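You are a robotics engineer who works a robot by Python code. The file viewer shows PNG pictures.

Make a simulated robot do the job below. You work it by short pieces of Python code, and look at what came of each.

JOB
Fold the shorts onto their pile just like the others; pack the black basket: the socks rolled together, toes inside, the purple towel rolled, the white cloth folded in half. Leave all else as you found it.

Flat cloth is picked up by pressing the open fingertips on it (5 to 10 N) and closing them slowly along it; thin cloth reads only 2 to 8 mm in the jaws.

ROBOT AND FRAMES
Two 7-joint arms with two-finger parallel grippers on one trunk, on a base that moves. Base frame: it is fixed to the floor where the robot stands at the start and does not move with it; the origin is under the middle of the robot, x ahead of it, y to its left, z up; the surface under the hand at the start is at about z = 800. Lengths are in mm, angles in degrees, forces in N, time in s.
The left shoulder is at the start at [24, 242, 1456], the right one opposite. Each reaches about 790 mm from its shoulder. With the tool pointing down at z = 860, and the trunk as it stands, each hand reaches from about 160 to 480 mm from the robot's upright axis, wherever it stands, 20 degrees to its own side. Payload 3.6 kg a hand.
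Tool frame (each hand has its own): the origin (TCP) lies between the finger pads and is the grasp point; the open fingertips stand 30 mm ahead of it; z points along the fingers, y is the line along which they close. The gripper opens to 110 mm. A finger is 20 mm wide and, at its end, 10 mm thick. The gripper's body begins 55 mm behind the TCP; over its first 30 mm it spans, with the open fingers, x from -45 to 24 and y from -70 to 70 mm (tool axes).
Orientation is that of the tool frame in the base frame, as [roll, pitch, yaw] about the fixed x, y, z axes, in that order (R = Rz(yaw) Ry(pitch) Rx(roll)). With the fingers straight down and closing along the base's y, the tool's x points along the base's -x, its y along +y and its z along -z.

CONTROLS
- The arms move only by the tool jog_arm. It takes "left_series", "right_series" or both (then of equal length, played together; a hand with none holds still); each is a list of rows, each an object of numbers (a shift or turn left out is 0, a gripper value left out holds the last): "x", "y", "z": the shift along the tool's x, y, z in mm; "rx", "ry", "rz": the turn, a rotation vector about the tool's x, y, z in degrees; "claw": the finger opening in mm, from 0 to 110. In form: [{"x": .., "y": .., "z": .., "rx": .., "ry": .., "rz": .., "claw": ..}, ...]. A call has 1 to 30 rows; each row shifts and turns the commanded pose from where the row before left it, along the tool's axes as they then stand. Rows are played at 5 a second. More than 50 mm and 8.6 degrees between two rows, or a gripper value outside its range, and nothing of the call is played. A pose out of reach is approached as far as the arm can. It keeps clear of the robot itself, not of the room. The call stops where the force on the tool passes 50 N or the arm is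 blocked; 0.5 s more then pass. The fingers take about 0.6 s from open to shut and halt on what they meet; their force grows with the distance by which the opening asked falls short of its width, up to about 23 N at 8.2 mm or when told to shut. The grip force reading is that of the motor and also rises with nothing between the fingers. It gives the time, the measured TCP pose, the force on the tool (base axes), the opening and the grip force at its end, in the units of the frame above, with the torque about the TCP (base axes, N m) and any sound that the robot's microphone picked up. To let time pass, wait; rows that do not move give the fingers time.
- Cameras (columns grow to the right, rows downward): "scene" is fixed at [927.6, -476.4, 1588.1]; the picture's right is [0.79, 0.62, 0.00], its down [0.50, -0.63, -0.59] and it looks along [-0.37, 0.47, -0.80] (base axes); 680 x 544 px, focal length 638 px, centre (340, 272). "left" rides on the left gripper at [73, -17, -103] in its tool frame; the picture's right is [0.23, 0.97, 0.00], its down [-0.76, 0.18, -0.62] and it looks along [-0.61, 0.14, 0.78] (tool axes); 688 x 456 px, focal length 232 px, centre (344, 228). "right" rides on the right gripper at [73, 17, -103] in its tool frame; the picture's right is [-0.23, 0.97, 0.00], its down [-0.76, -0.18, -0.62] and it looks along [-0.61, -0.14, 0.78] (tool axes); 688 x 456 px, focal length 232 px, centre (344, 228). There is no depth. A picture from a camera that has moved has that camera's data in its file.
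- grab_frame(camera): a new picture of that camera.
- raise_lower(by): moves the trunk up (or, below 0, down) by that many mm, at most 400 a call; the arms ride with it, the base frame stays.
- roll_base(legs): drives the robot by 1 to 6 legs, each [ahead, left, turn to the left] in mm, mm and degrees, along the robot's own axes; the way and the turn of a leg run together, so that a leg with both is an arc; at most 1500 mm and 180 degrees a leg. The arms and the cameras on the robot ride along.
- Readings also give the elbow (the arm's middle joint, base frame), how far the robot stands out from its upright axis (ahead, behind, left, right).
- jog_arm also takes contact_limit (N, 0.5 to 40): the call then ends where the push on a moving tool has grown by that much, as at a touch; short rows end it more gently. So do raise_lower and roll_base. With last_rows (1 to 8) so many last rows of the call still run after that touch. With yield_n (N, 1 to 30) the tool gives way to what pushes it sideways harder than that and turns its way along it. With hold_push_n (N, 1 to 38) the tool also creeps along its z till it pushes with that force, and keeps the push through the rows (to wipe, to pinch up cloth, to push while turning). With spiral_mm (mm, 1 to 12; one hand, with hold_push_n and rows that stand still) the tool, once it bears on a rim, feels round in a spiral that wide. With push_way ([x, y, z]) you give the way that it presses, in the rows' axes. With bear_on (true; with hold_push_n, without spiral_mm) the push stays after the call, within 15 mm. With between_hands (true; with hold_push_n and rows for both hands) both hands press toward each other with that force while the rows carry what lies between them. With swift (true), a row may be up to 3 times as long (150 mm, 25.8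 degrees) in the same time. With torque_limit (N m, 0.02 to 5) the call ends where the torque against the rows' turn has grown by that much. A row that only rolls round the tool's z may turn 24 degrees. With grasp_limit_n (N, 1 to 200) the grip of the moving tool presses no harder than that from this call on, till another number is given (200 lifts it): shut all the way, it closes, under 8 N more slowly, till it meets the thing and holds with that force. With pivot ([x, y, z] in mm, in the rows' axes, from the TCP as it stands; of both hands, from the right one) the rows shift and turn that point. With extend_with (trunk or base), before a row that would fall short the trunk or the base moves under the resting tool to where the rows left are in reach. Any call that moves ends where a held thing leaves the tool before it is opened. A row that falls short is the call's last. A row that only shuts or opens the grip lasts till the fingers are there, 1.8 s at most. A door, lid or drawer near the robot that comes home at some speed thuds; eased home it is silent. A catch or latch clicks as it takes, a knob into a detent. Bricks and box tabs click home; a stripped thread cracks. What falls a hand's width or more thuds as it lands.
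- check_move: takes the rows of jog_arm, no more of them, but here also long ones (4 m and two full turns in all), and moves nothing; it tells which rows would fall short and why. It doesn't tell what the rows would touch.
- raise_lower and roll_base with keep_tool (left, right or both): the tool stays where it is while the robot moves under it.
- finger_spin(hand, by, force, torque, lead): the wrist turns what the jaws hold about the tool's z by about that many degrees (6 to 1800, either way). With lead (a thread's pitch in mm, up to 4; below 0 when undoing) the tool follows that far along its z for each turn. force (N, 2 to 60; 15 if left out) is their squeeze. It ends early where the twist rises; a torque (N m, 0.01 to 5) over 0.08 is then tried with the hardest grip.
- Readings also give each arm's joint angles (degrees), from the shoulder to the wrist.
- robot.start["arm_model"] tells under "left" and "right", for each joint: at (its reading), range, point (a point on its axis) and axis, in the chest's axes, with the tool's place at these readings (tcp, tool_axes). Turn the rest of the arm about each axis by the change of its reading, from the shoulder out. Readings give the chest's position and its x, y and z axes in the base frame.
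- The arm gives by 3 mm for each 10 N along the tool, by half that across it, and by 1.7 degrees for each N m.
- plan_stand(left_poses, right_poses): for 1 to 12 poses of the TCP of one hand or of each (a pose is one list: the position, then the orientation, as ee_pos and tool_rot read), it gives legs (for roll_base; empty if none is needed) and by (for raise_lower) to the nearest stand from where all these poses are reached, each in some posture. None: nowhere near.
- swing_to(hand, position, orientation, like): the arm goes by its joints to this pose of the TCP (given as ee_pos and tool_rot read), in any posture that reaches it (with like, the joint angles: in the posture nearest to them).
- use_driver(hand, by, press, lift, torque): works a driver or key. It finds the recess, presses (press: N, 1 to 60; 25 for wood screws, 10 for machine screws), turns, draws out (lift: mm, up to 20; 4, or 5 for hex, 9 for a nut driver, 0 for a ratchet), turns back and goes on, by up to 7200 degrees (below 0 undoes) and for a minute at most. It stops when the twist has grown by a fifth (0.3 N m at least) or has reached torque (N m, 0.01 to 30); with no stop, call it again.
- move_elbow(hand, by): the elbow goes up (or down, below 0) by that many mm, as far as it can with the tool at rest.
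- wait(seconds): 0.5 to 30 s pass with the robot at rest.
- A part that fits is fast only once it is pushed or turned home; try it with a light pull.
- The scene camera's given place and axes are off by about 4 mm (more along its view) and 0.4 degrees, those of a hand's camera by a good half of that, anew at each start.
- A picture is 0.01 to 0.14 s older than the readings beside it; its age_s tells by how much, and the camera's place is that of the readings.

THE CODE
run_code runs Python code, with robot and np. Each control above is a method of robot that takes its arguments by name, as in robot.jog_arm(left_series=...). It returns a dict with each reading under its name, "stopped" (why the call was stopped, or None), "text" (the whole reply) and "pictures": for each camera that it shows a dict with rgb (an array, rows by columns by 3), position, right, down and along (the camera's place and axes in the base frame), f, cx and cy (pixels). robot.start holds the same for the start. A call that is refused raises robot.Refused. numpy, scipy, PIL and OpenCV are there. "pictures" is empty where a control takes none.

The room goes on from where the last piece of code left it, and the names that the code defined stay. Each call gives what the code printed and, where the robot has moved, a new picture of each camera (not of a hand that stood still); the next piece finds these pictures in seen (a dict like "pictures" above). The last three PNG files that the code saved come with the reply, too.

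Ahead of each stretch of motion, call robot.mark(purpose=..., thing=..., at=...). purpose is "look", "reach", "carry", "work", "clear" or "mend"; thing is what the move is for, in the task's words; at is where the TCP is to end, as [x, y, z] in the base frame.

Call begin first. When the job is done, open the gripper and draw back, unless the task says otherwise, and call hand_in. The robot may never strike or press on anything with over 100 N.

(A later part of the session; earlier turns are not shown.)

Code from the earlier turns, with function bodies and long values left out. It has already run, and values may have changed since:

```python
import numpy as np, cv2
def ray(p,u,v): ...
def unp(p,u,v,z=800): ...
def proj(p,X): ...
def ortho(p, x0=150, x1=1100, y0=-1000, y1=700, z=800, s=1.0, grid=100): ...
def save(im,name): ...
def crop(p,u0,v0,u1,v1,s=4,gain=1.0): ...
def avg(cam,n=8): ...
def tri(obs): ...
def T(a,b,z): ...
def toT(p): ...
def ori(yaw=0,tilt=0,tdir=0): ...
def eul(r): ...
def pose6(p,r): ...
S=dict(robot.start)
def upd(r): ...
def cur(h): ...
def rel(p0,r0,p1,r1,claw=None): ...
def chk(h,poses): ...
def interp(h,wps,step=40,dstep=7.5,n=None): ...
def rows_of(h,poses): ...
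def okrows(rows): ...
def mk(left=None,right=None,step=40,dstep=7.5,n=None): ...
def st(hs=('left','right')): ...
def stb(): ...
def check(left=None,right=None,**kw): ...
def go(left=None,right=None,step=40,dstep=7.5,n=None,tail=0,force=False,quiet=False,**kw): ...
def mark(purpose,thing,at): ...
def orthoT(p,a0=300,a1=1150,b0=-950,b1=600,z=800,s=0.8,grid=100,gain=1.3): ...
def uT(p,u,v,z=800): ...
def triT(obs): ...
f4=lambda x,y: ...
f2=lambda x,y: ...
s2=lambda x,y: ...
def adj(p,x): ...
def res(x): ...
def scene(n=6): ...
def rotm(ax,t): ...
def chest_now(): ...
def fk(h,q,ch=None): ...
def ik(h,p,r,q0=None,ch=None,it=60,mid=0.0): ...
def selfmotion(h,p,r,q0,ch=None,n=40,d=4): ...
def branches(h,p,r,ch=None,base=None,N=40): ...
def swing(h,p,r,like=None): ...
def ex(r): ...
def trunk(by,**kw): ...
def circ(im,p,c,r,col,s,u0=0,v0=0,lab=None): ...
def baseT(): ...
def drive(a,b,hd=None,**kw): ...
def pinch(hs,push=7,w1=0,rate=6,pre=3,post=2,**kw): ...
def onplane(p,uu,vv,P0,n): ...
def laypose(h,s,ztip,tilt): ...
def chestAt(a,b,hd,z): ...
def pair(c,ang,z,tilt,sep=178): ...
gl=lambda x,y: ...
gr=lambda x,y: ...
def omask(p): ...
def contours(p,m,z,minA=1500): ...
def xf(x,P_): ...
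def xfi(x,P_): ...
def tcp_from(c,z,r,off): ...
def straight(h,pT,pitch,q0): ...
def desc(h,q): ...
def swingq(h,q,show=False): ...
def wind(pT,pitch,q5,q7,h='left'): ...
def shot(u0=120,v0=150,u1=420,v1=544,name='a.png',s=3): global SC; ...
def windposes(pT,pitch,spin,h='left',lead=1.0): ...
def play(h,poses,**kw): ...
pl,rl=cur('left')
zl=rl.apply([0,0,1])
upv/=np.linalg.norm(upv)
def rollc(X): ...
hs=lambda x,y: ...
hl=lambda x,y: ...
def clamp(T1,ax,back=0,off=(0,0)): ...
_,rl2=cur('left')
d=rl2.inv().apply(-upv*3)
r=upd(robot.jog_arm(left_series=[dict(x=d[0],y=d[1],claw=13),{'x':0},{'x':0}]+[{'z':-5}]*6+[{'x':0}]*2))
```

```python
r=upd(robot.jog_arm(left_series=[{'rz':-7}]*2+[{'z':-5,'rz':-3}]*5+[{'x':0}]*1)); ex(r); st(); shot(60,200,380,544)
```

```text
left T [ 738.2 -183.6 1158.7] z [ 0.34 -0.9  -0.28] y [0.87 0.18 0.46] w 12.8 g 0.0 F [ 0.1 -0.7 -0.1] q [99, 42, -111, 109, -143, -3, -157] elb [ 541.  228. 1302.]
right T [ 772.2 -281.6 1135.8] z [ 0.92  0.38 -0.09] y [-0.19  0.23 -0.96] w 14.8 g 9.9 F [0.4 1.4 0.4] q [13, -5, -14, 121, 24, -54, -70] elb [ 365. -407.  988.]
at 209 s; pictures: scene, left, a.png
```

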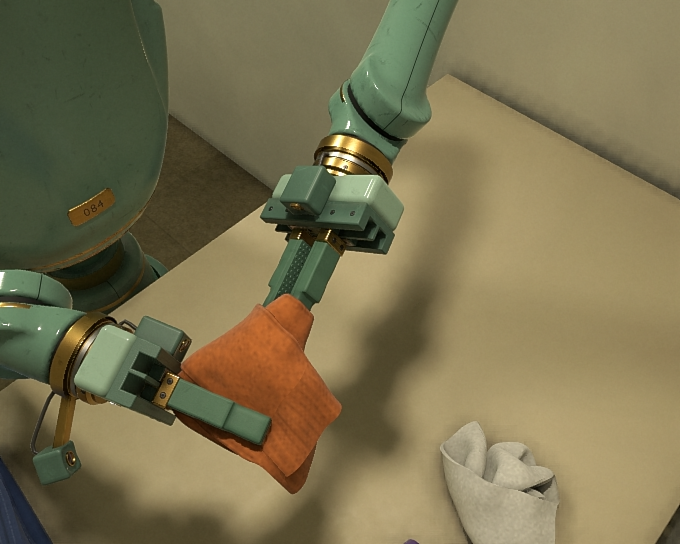

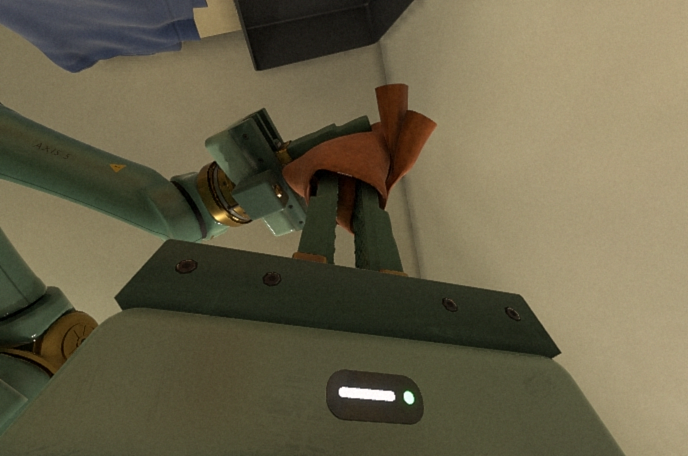

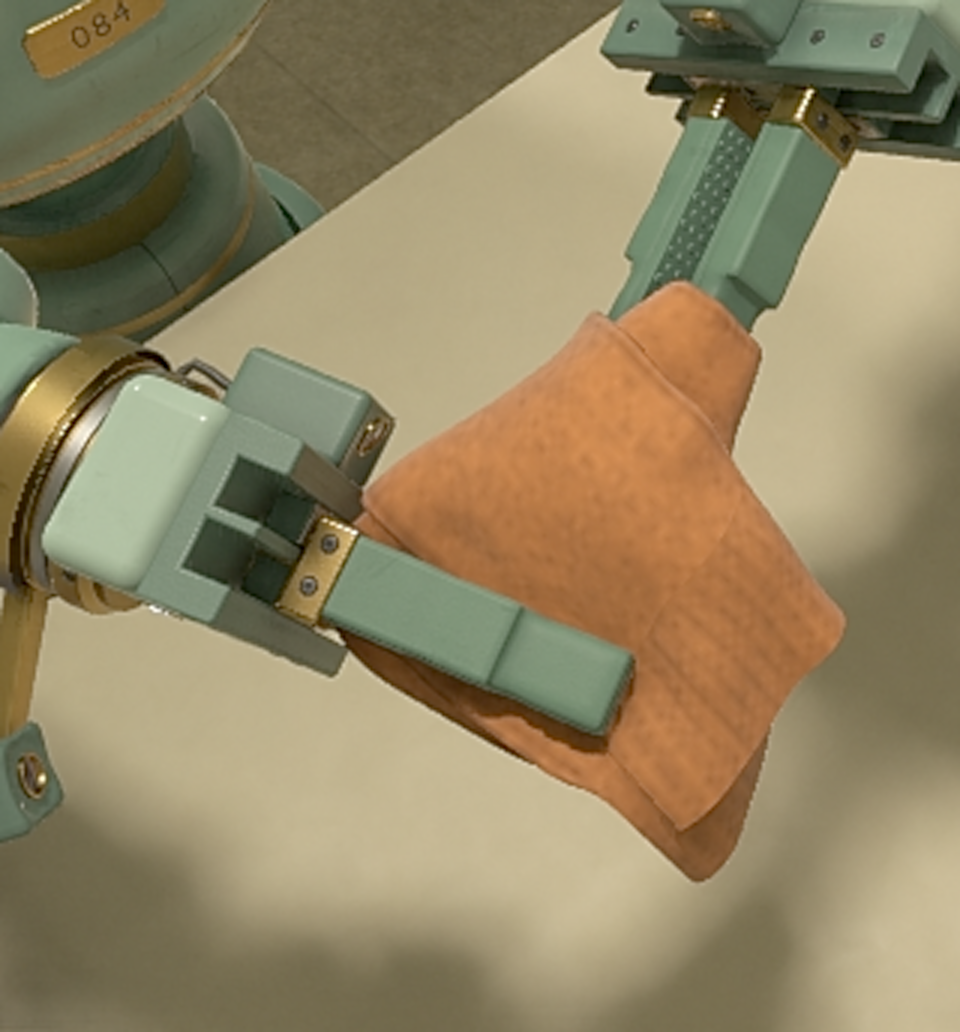

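```python
r=upd(robot.jog_arm(left_series=[{'z':-12}]*2+[{'z':-25}]*2)); ex(r); st(['left']); shot(60,200,380,544)
Lp=avg('left'); save(crop(Lp,200,40,500,260,3,1.7),'b.png')
```

```text
left T [ 713.6 -117.5 1178.4] z [ 0.34 -0.9  -0.28] y [0.87 0.19 0.46] w 12.8 g 0.0 F [-0.1 -0.5  0.3] q [111, 53, -123, 117, -143, -11, -152] elb [ 493.  274. 1336.]
at 211 s; pictures: scene, left, a.png, b.png
```

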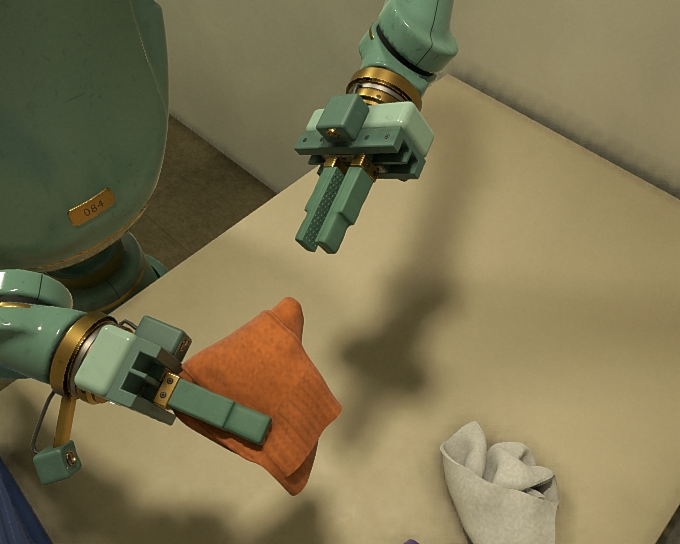

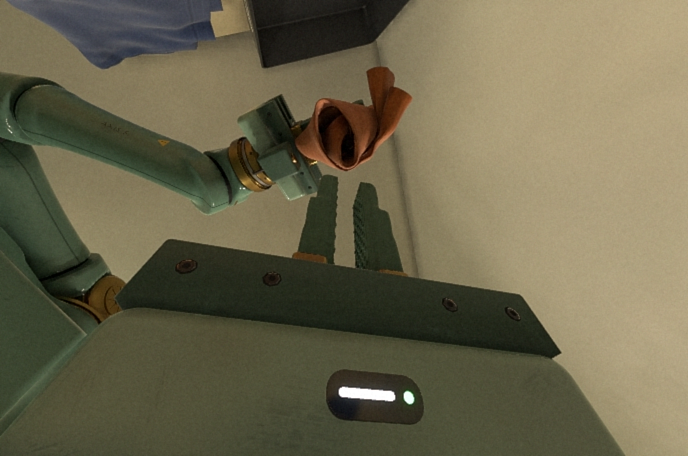

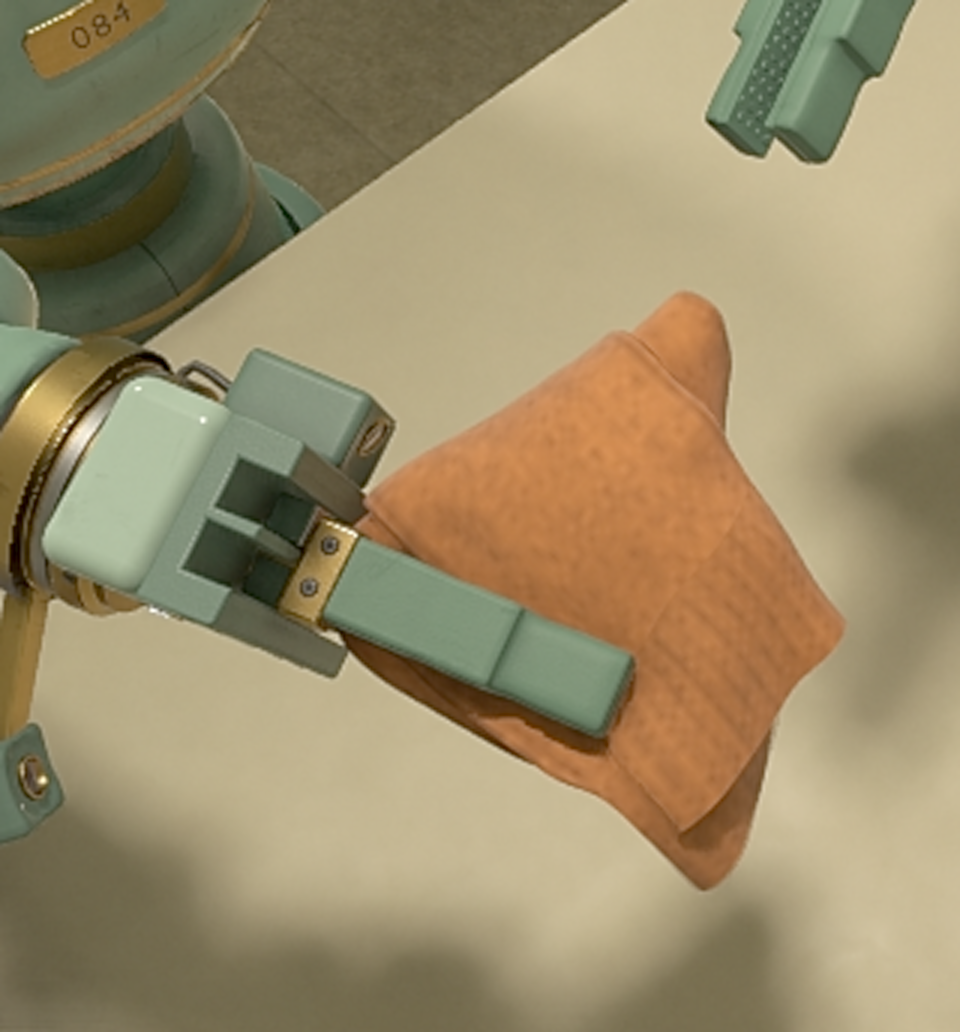

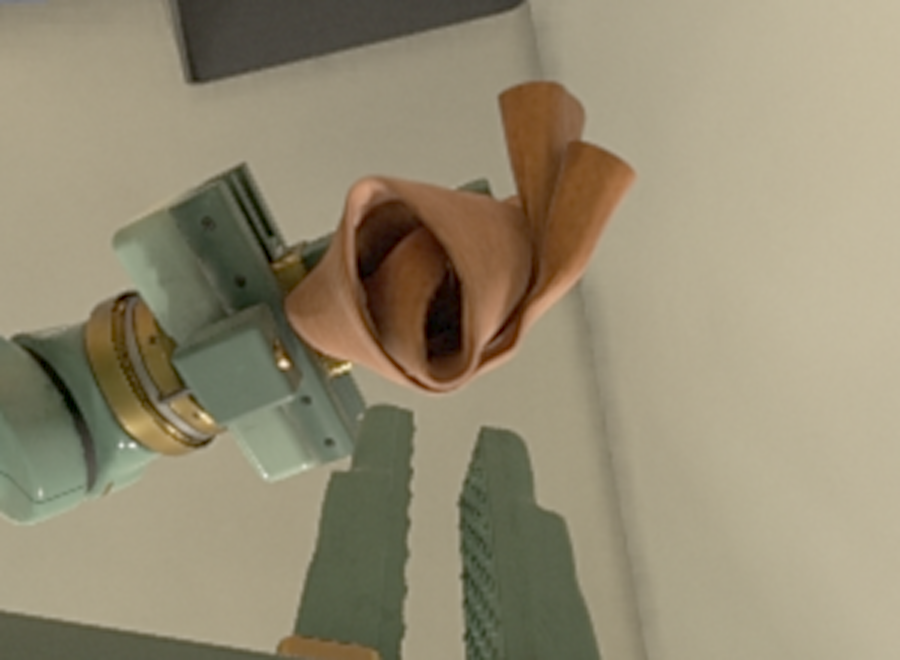

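```python
q0=np.array(S['left_joint angles']); q1=np.array([48,12,-30,85,55,-110,20.])
for f in np.linspace(0,1,7): print('   ',desc('left',q0+(q1-q0)*f))
for stand in [(245,-380,35,1291),(245,-400,30,1291)]:
    ch=chestAt(*stand); print(stand); q=np.array(S['right_joint angles'])
    for pT,tl in [((1000,-600,960),60),((1030,-600,850),42),((1030,-600,850),30),((1010,-600,850),30)]:
        q,err,pts=ik('right',T(*pT),ori(90,tl,0),q,ch); print(' ',q.round(),round(err,1),toT(pts[3]).round(),toT(pts[5]).round())
```

```text
[111, 53, -123, 117, -143, -11, -152] tcp [ 713. -118. 1179.] elb [ 494.  274. 1336.] dir -69 pitch -16 cam -151 px [325. 222.]
    [101, 46, -107, 112, -110, -27, -123] tcp [ 718. -178. 1269.] elb [ 526.  246. 1309.] dir -76 pitch 8 cam 156 px [267. 187.]
    [90, 39, -92, 106, -77, -44, -95] tcp [ 758. -179. 1360.] elb [ 550.  215. 1271.] dir -63 pitch 34 cam 99 px [302. 107.]
    [80, 32, -76, 101, -44, -60, -66] tcp [ 832. -121. 1389.] elb [ 562.  184. 1227.] dir -23 pitch 42 cam 21 px [483.  77.]
    [69, 26, -61, 96, -11, -77, -37] tcp [ 900.  -49. 1317.] elb [ 561.  153. 1180.] dir 8 pitch 17 cam -44 px [622. 176.]
    [59, 19, -45, 90, 22, -93, -9] tcp [ 911.  -18. 1172.] elb [ 548.  122. 1131.] dir 15 pitch -22 cam -88 px [588. 295.]
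    [48, 12, -30, 85, 55, -110, 20] tcp [ 852.  -45. 1033.] elb [ 522.   91. 1086.] dir -5 pitch -60 cam -141 px [476. 355.]
(245, -380, 35, 1291)
  [ 11.  23.  28.  87.  22. -52. -67.] 0.0 [ 550. -627. 1014.] [ 836. -600. 1055.]
  [ 27.  29.  20.  51.  27. -48. -73.] 0.0 [ 620. -605. 1052.] [ 903. -600.  991.]
  [ 36.  31.  18.  41.  31. -61. -73.] 0.0 [ 654. -594. 1081.] [ 935. -600. 1015.]
  [ 29.  29.  21.  52.  32. -67. -69.] 0.1 [ 629. -602. 1059.] [ 915. -600. 1015.]
(245, -400, 30, 1291)
  [ 19.  19.  21.  83.  17. -52. -67.] 0.0 [ 551. -629. 1014.] [ 836. -600. 1055.]
  [ 36.  23.  15.  44.  20. -46. -73.] 0.1 [ 623. -611. 1063.] [ 903. -600.  991.]
  [ 47.  25.  14.  30.  23. -56. -74.] 0.1 [ 659. -600. 1103.] [ 935. -600. 1015.]
  [ 38.  23.  17.  45.  25. -64. -70.] 0.0 [ 631. -607. 1071.] [ 915. -600. 1015.]
at 211 s; pictures: none, as the robot has not moved
```

```python
q1=np.array([38,14,-28,95,55,-120,20.])
mark('clear','the rolled socks',fk('left',q1)[0])
r=swingq('left',q1)
mark('carry','the rolled socks (into the black basket)',T(1025,-600,860))
drive(243,-385,35)
r=go(right=[(T(850,-420,1085),ori(108,65,18)),(T(1010,-600,985),ori(90,40,0))],step=35)
Rp=avg('right'); save(crop(Rp,100,0,600,300,2,2.2),'b.png')
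```

```text
left T [796.7 -18.9 991.6] z [ 0.42  0.04 -0.9 ] y [0.67 0.66 0.35] w 12.8 g 0.1 F [-0.2 -0.   0.2] q [38, 14, -28, 95, 55, -120, 20] elb [ 483.  102. 1051.]
left T [589.7  80.7 992. ] z [ 0.32  0.28 -0.9 ] y [0.18 0.92 0.35] w 12.8 g 0.0 F [-0.   0.4 -0.1] q [38, 14, -28, 95, 55, -120, 20] elb [ 264.    0. 1051.]
right T [ 719.8 -148.6 1136. ] z [ 0.54  0.84 -0.09] y [-0.28  0.08 -0.96] w 14.5 g 11.6 F [-0.5  1.1  0.4] q [13, -4, -15, 121, 24, -54, -68] elb [ 463. -489.  988.]
base [ 239.9 -382.3    0. ] hd 35.0 chest [ 262. -369. 1292.] bow 4.0 trunk [-405.0, 358.0] out [580.0, 280.0, 370.0, 300.0] t 224.1
["right joints allow a turn about the tool's z of: [360.0, -140.0]"]
right T [1009.3 -599.7  985.3] z [ 0.65  0.   -0.76] y [-0.76 -0.   -0.65] w 13.9 g 11.1 F [0.5 0.2 0.1] q [26, 28, 26, 79, 36, -85, -61] elb [ 609. -613. 1051.]
at 228 s; pictures: scene, right, left, b.png
```

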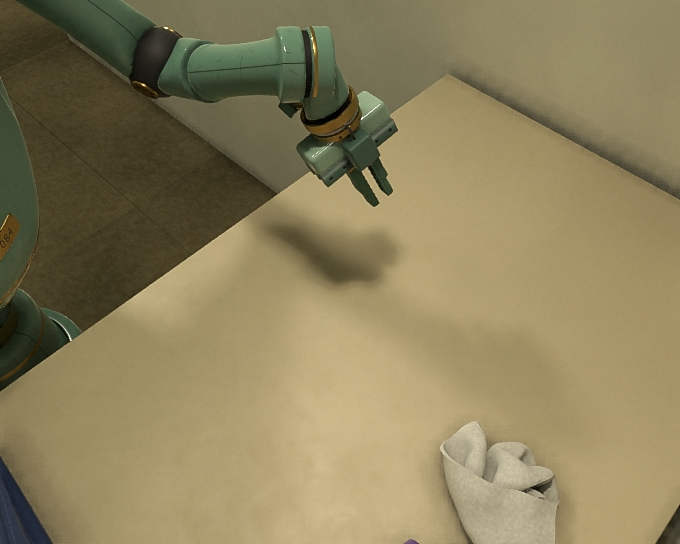

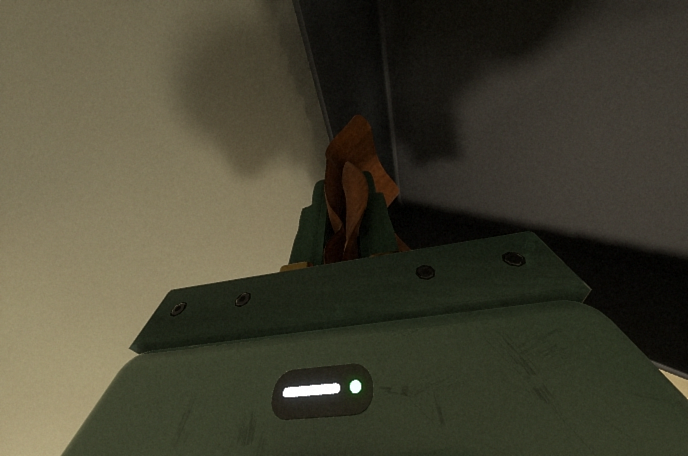

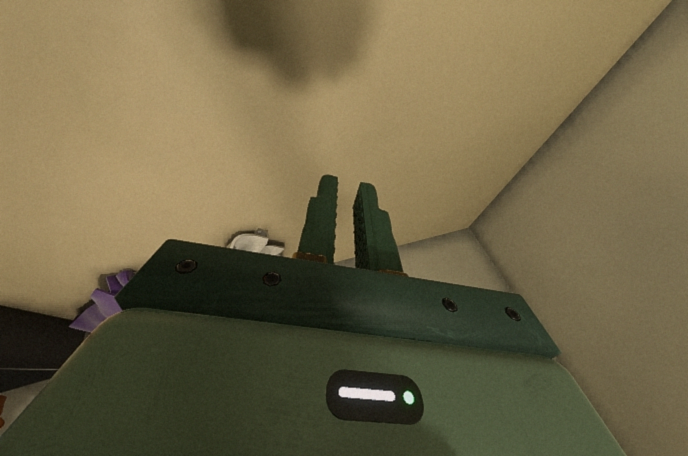

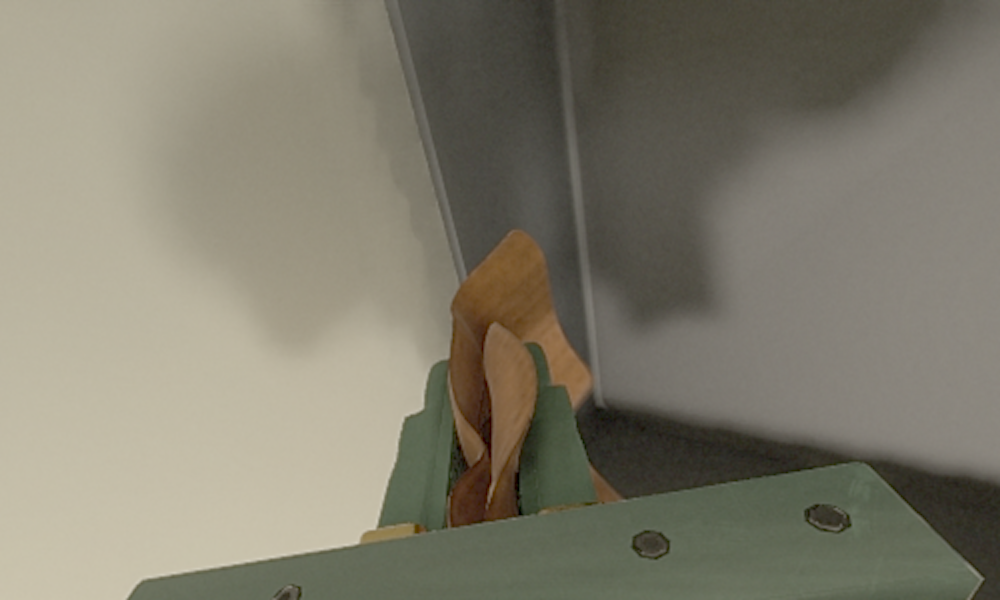

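```python
print('floor corner',uT(Rp,100+600/2,404/2,804),'floor edge',uT(Rp,100+560/2,10/2,804),'rim',uT(Rp,100+392/2,5,892),uT(Rp,100+462/2,275/2,892))
r=go(right=[(T(995,-600,920),ori(90,33,0)),(T(997,-600,880),ori(90,29,0)),(T(1016,-600,858),ori(90,27,0)),(T(1030,-600,849),ori(90,26,0))],step=14,tail=2)
Rp=avg('right'); save(crop(Rp,100,0,600,300,2,2.2),'b.png')
```

```text
floor corner [1088.8 -474.9  804. ] floor edge [1090.  -691.9  804. ] rim [1104.3 -702.   892. ] [1103.8 -604.6  892. ]
["right joints allow a turn about the tool's z of: [270.0, -100.0]"]
right T [1030.2 -599.4  848.8] z [ 0.44 -0.   -0.9 ] y [-0.9   0.   -0.44] w 13.8 g 10.8 F [0.2 0.5 0.5] q [46, 32, 15, 27, 29, -59, -76] elb [ 674. -586. 1115.]
at 233 s; pictures: scene, right, b.png
```

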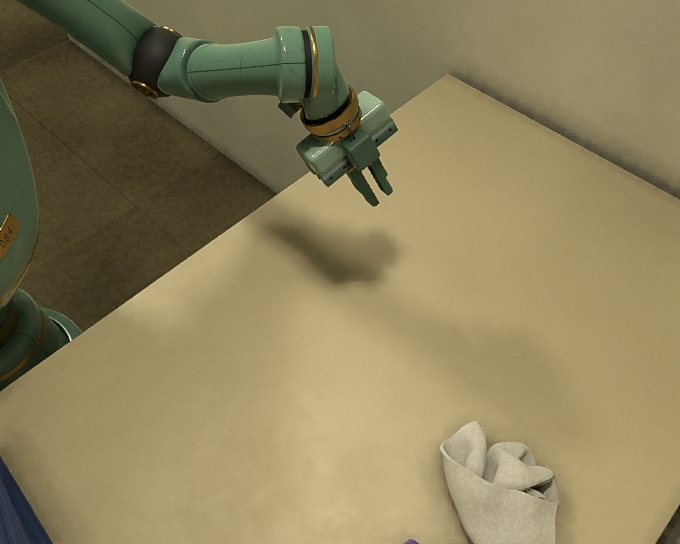

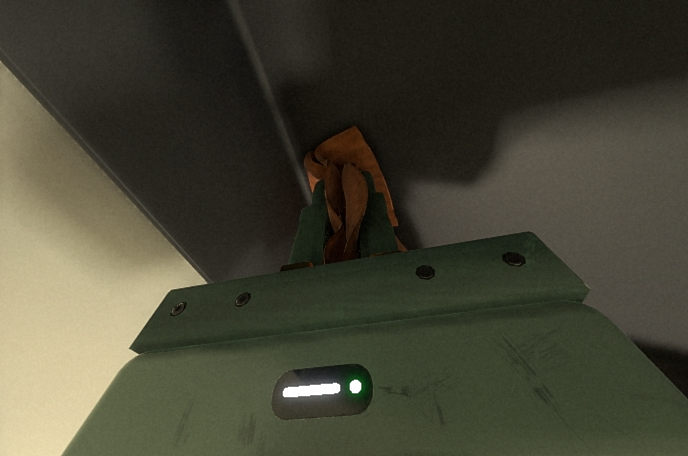

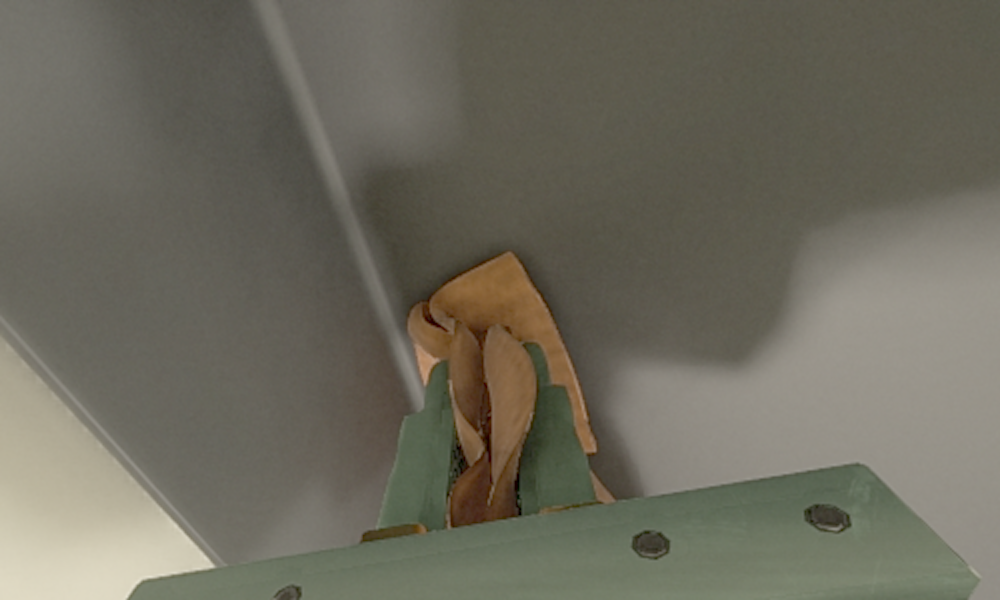

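```python
mark('clear','the rolled socks',T(960,-590,1000))
r=go(right=[(T(1030,-600,851),ori(90,26,0),30),(T(1029,-600,857),ori(90,26,0),62)],n=6,tail=1,quiet=True,grasp_limit_n=200)
r=go(right=[(T(1003,-603,910),ori(90,26,0),66),(T(975,-590,975),ori(90,22,0),66)],step=22)
Rp=avg('right'); save(crop(Rp,150,30,550,290,3,2.0),'b.png')
```

```text
["right joints allow a turn about the tool's z of: [270.0, -100.0]"]
["right joints allow a turn about the tool's z of: [300.0, -140.0]"]
right T [ 975.1 -590.5  975.2] z [ 0.38  0.   -0.93] y [-0.93  0.01 -0.38] w 64.8 g 0.0 F [0.7 0.6 0.1] q [33, 25, 30, 77, 41, -112, -54] elb [ 628. -583. 1061.]
at 237 s; pictures: scene, right, b.png
```

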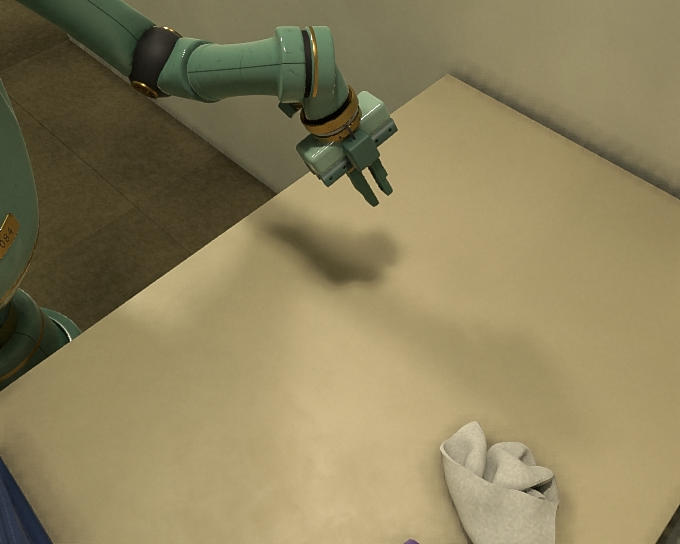

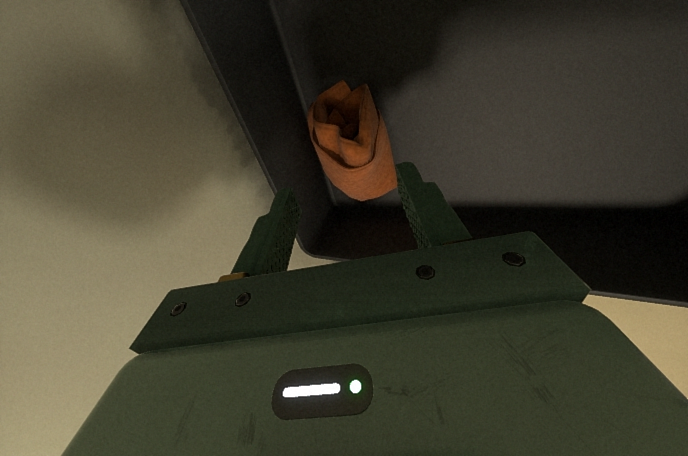

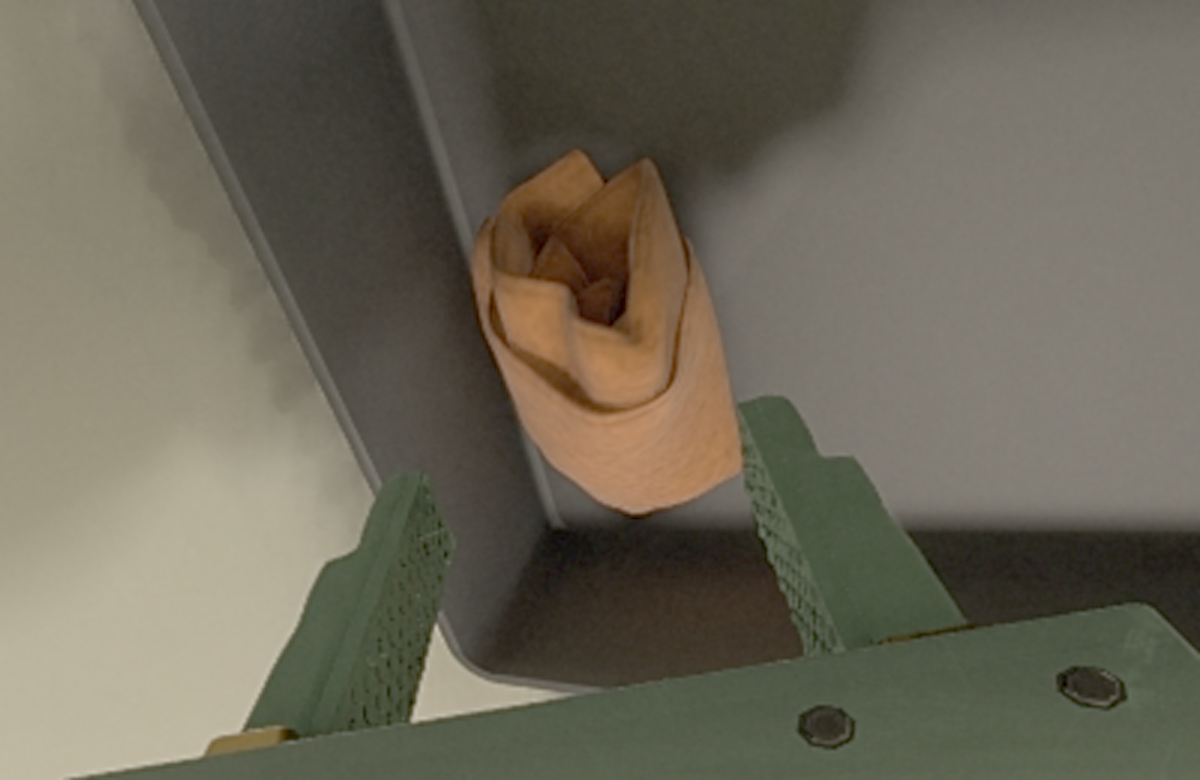

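```python
mark('reach','the purple towel',T(880,-280,1000))
r=go(right=[(T(900,-450,1030),ori(70,22,25),60)],step=35); V1=avg('right')
r=go(right=[(T(870,-290,1010),ori(35,22,10),60)],step=35); V2=avg('right')
save(crop(V1,150,0,600,280,3,1.8),'a.png'); save(crop(V2,100,0,600,280,2.6,1.8),'b.png')
```

```text
["right joints allow a turn about the tool's z of: [290.0, -180.0]"]
right T [ 899.7 -450.4 1030.6] z [ 0.33  0.16 -0.93] y [-0.9   0.36 -0.26] w 58.8 g 0.1 F [0.3 0.4 0.3] q [42, -2, 37, 99, 38, -139, -23] elb [ 591. -440. 1058.]
["right joints allow a turn about the tool's z of: [40.0, -240.0]"]
right T [ 869.7 -288.9 1010.3] z [ 0.37  0.06 -0.93] y [-0.54  0.82 -0.16] w 58.8 g 0.1 F [0.4 0.7 0.1] q [42, -14, 17, 88, 15, -122, 22] elb [ 550. -384. 1065.]
at 240 s; pictures: scene, right, a.png, b.png
```

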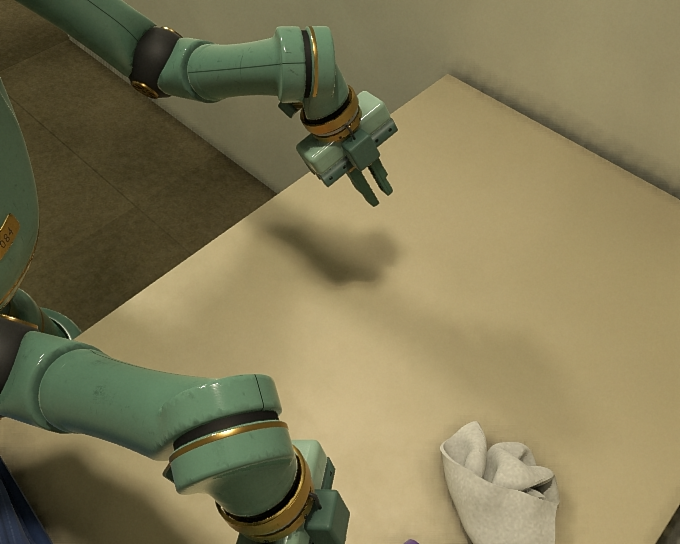

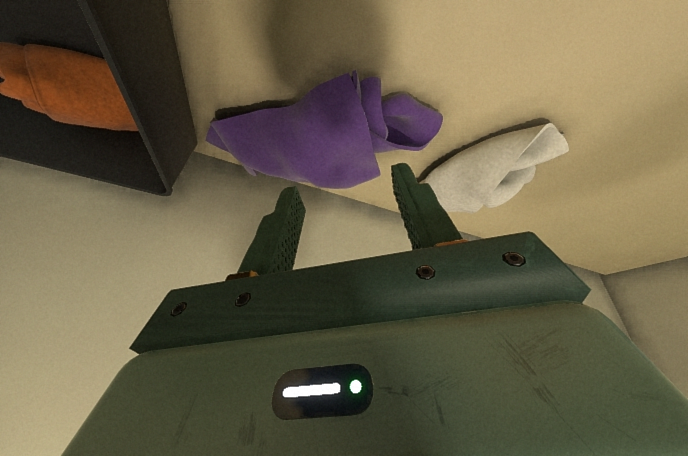

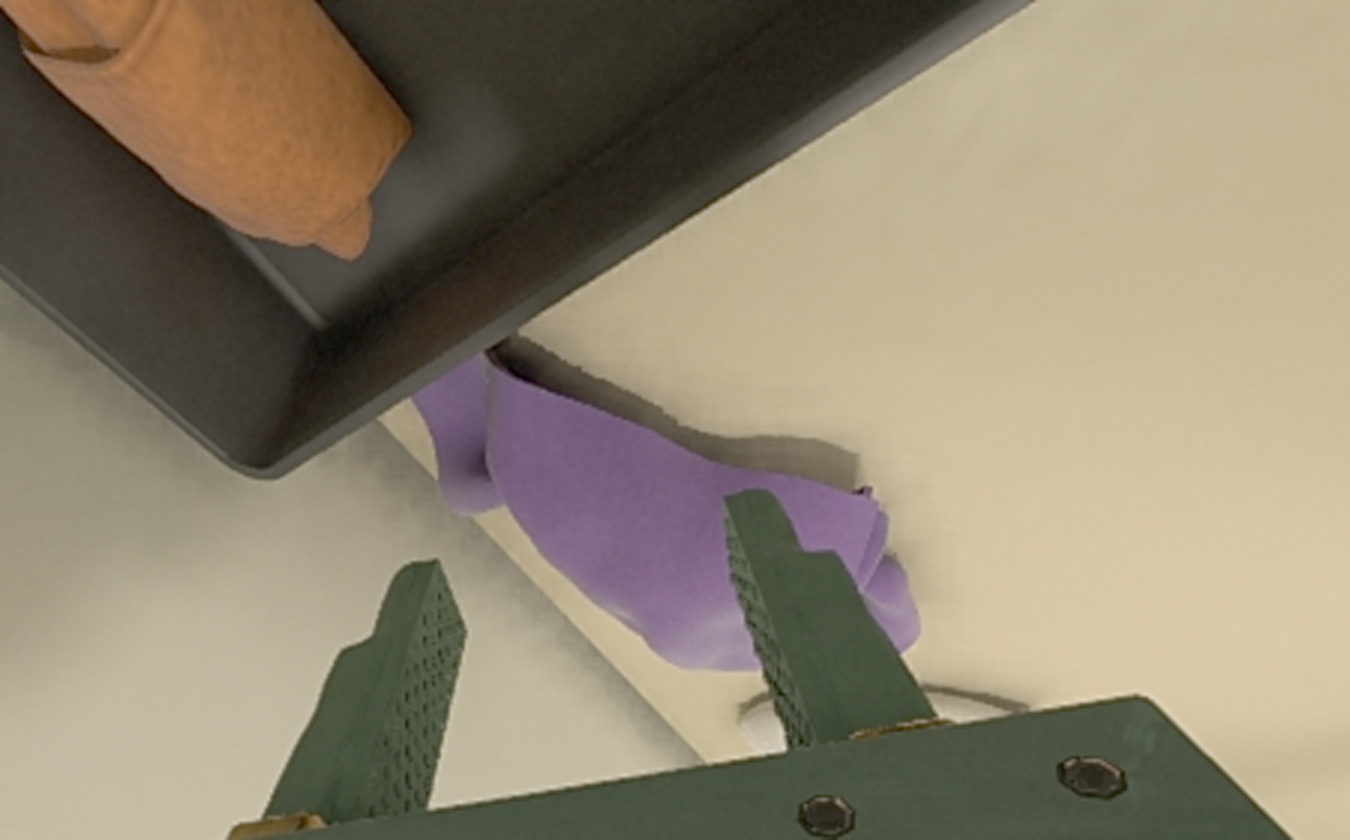

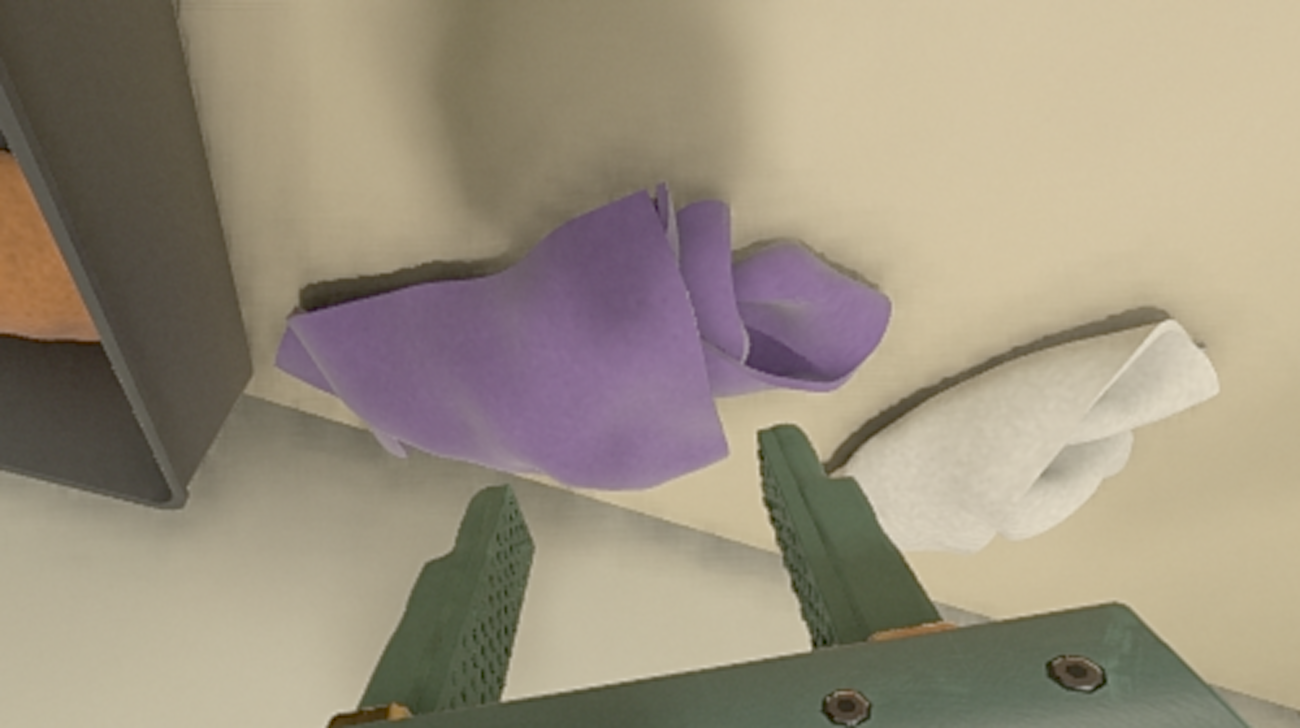

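```python
v1=lambda x,y:(V1,150+(x+.5)/3-.5,(y+.5)/3-.5); v2=lambda x,y:(V2,100+(x+.5)/2.6-.5,(y+.5)/2.6-.5)
print('corner',triT([v1(873,498),v2(646,190)])); print('under',triT([v1(870,487),v2(664,183)])); print('right end',triT([v1(488,352),v2(287,318)])); print('kink',triT([v1(715,462),v2(500,275)]))
save(crop(V2,310,50,420,160,9,1.9),'a.png'); save(crop(V1,390,130,480,220,10,1.9),'b.png')
save(orthoT(V2,850,1150,-480,-120,z=830,s=3,grid=50,gain=1.7),'c.png')
```

```text
corner (array([ 887.4, -292.4,  829.9]), [[0.2, -0.2], [-0.0, 0.4]])
under (array([ 890.6, -284.5,  812.3]), [[0.2, -0.2], [-0.0, 0.4]])
right end (array([1013.4, -434.9,  823.8]), [[-0.6, 1.1], [-0.3, -1.4]])
kink (array([ 947.2, -339.3,  825.4]), [[-0.2, 0.3], [-0.0, -0.4]])
at 240 s; pictures: a.png, b.png, c.png
```

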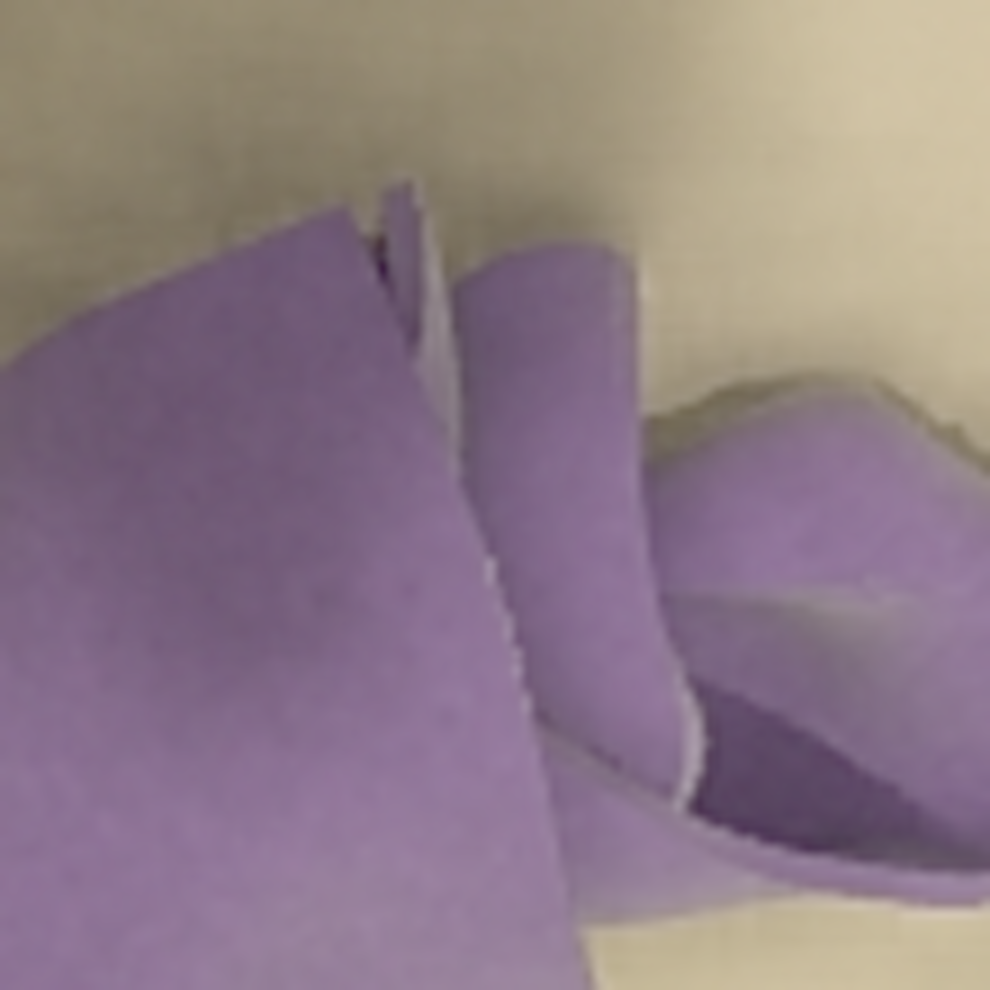

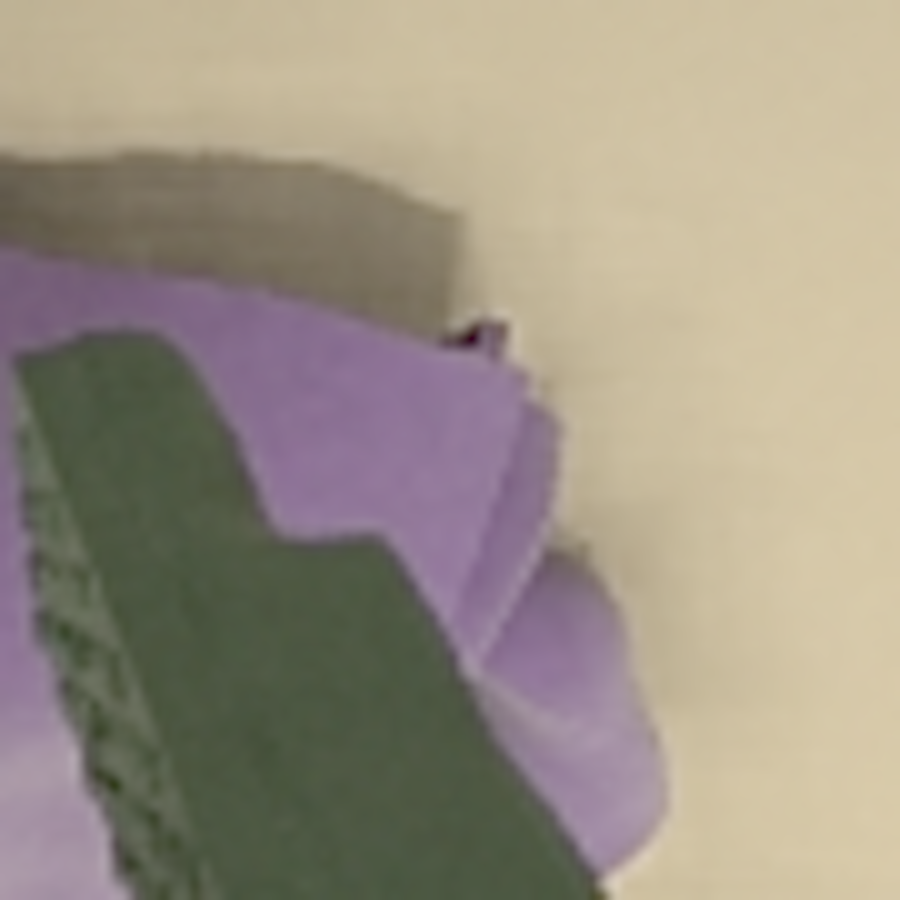

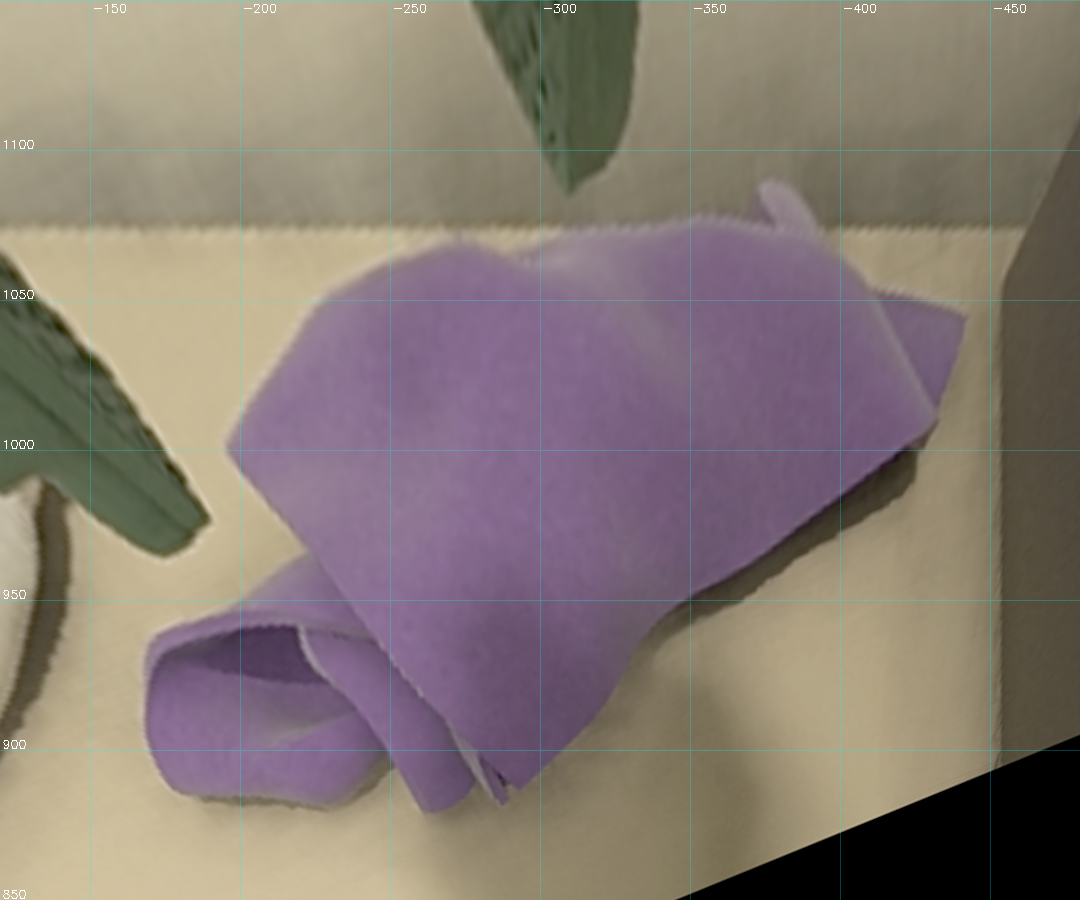

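```python
uu=np.array([np.cos(np.radians(35)),np.sin(np.radians(35))]); RS=ori(125,45,35)
gT=np.array([909,-309.])+uu*20
mark('reach','the purple towel (top corner)',T(*gT,851))
W=[(T(*(gT-uu*70),915),ori(105,40,30),50),(T(*(gT-uu*48),853),RS,50)]
print(check(right=W+[(T(*gT,851),RS)]))
r=go(right=W,step=28)
Rp=avg('right'); save(crop(Rp,150,50,550,280,3,1.9),'a.png')
```

```text
every row is in reach
["right joints allow a turn about the tool's z of: [120.0, -230.0]"]
right T [ 886.2 -325.5  852.3] z [ 0.58  0.41 -0.71] y [-0.58 -0.41 -0.71] w 49.8 g 0.0 F [-0.3  0.8  0.5] q [18, 24, -16, 81, 30, -52, -62] elb [ 564. -598. 1017.]
at 243 s; pictures: scene, right, a.png
```

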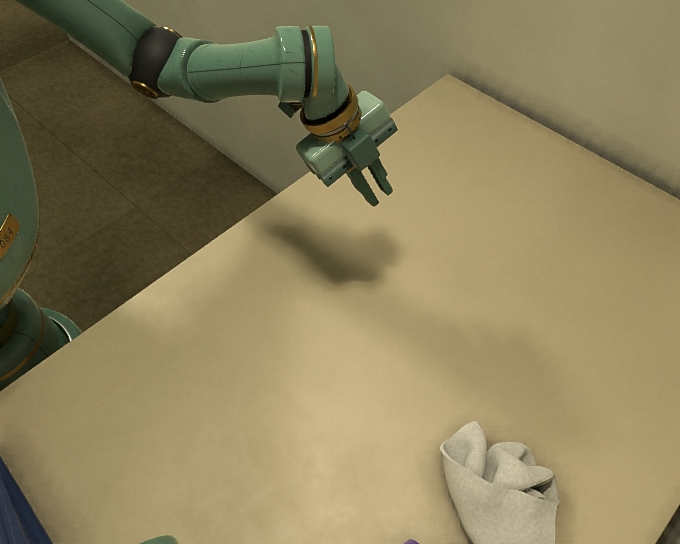

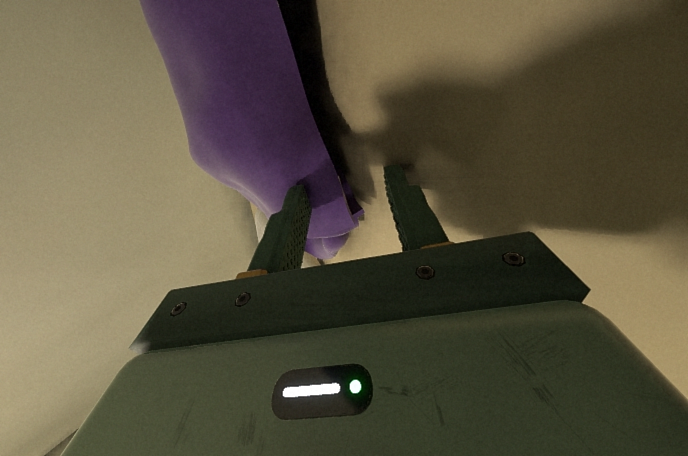

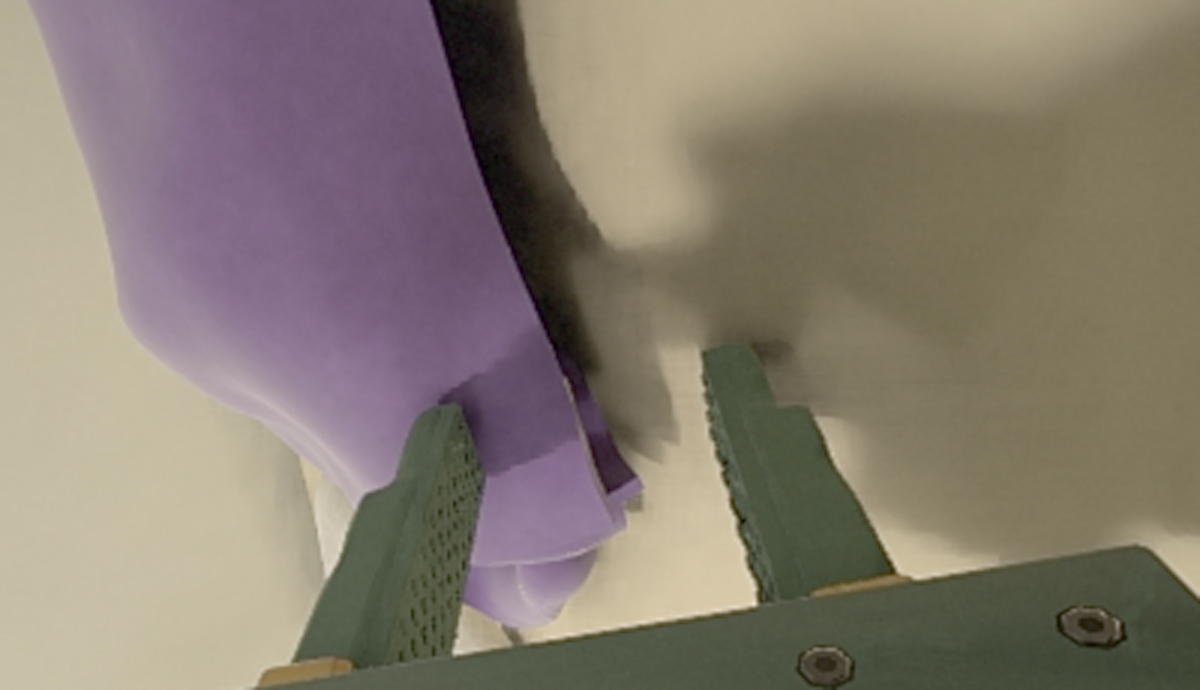

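```python
g2=gT-uu*8+np.array([uu[1],-uu[0]])*6
r=go(right=[(T(*(g2-uu*25),857),RS,62),(T(*g2,857),RS,62)],step=10,tail=1)
Rp=avg('right'); save(crop(Rp,200,80,500,280,4,1.9),'a.png')
```

```text
["right joints allow a turn about the tool's z of: [320.0, -220.0]"]
right T [ 922.7 -306.8  857.7] z [ 0.58  0.41 -0.71] y [-0.58 -0.41 -0.71] w 61.8 g 0.1 F [-0.   1.   0.4] q [27, 23, -18, 70, 32, -50, -66] elb [ 593. -568. 1032.]
at 244 s; pictures: scene, right, a.png
```

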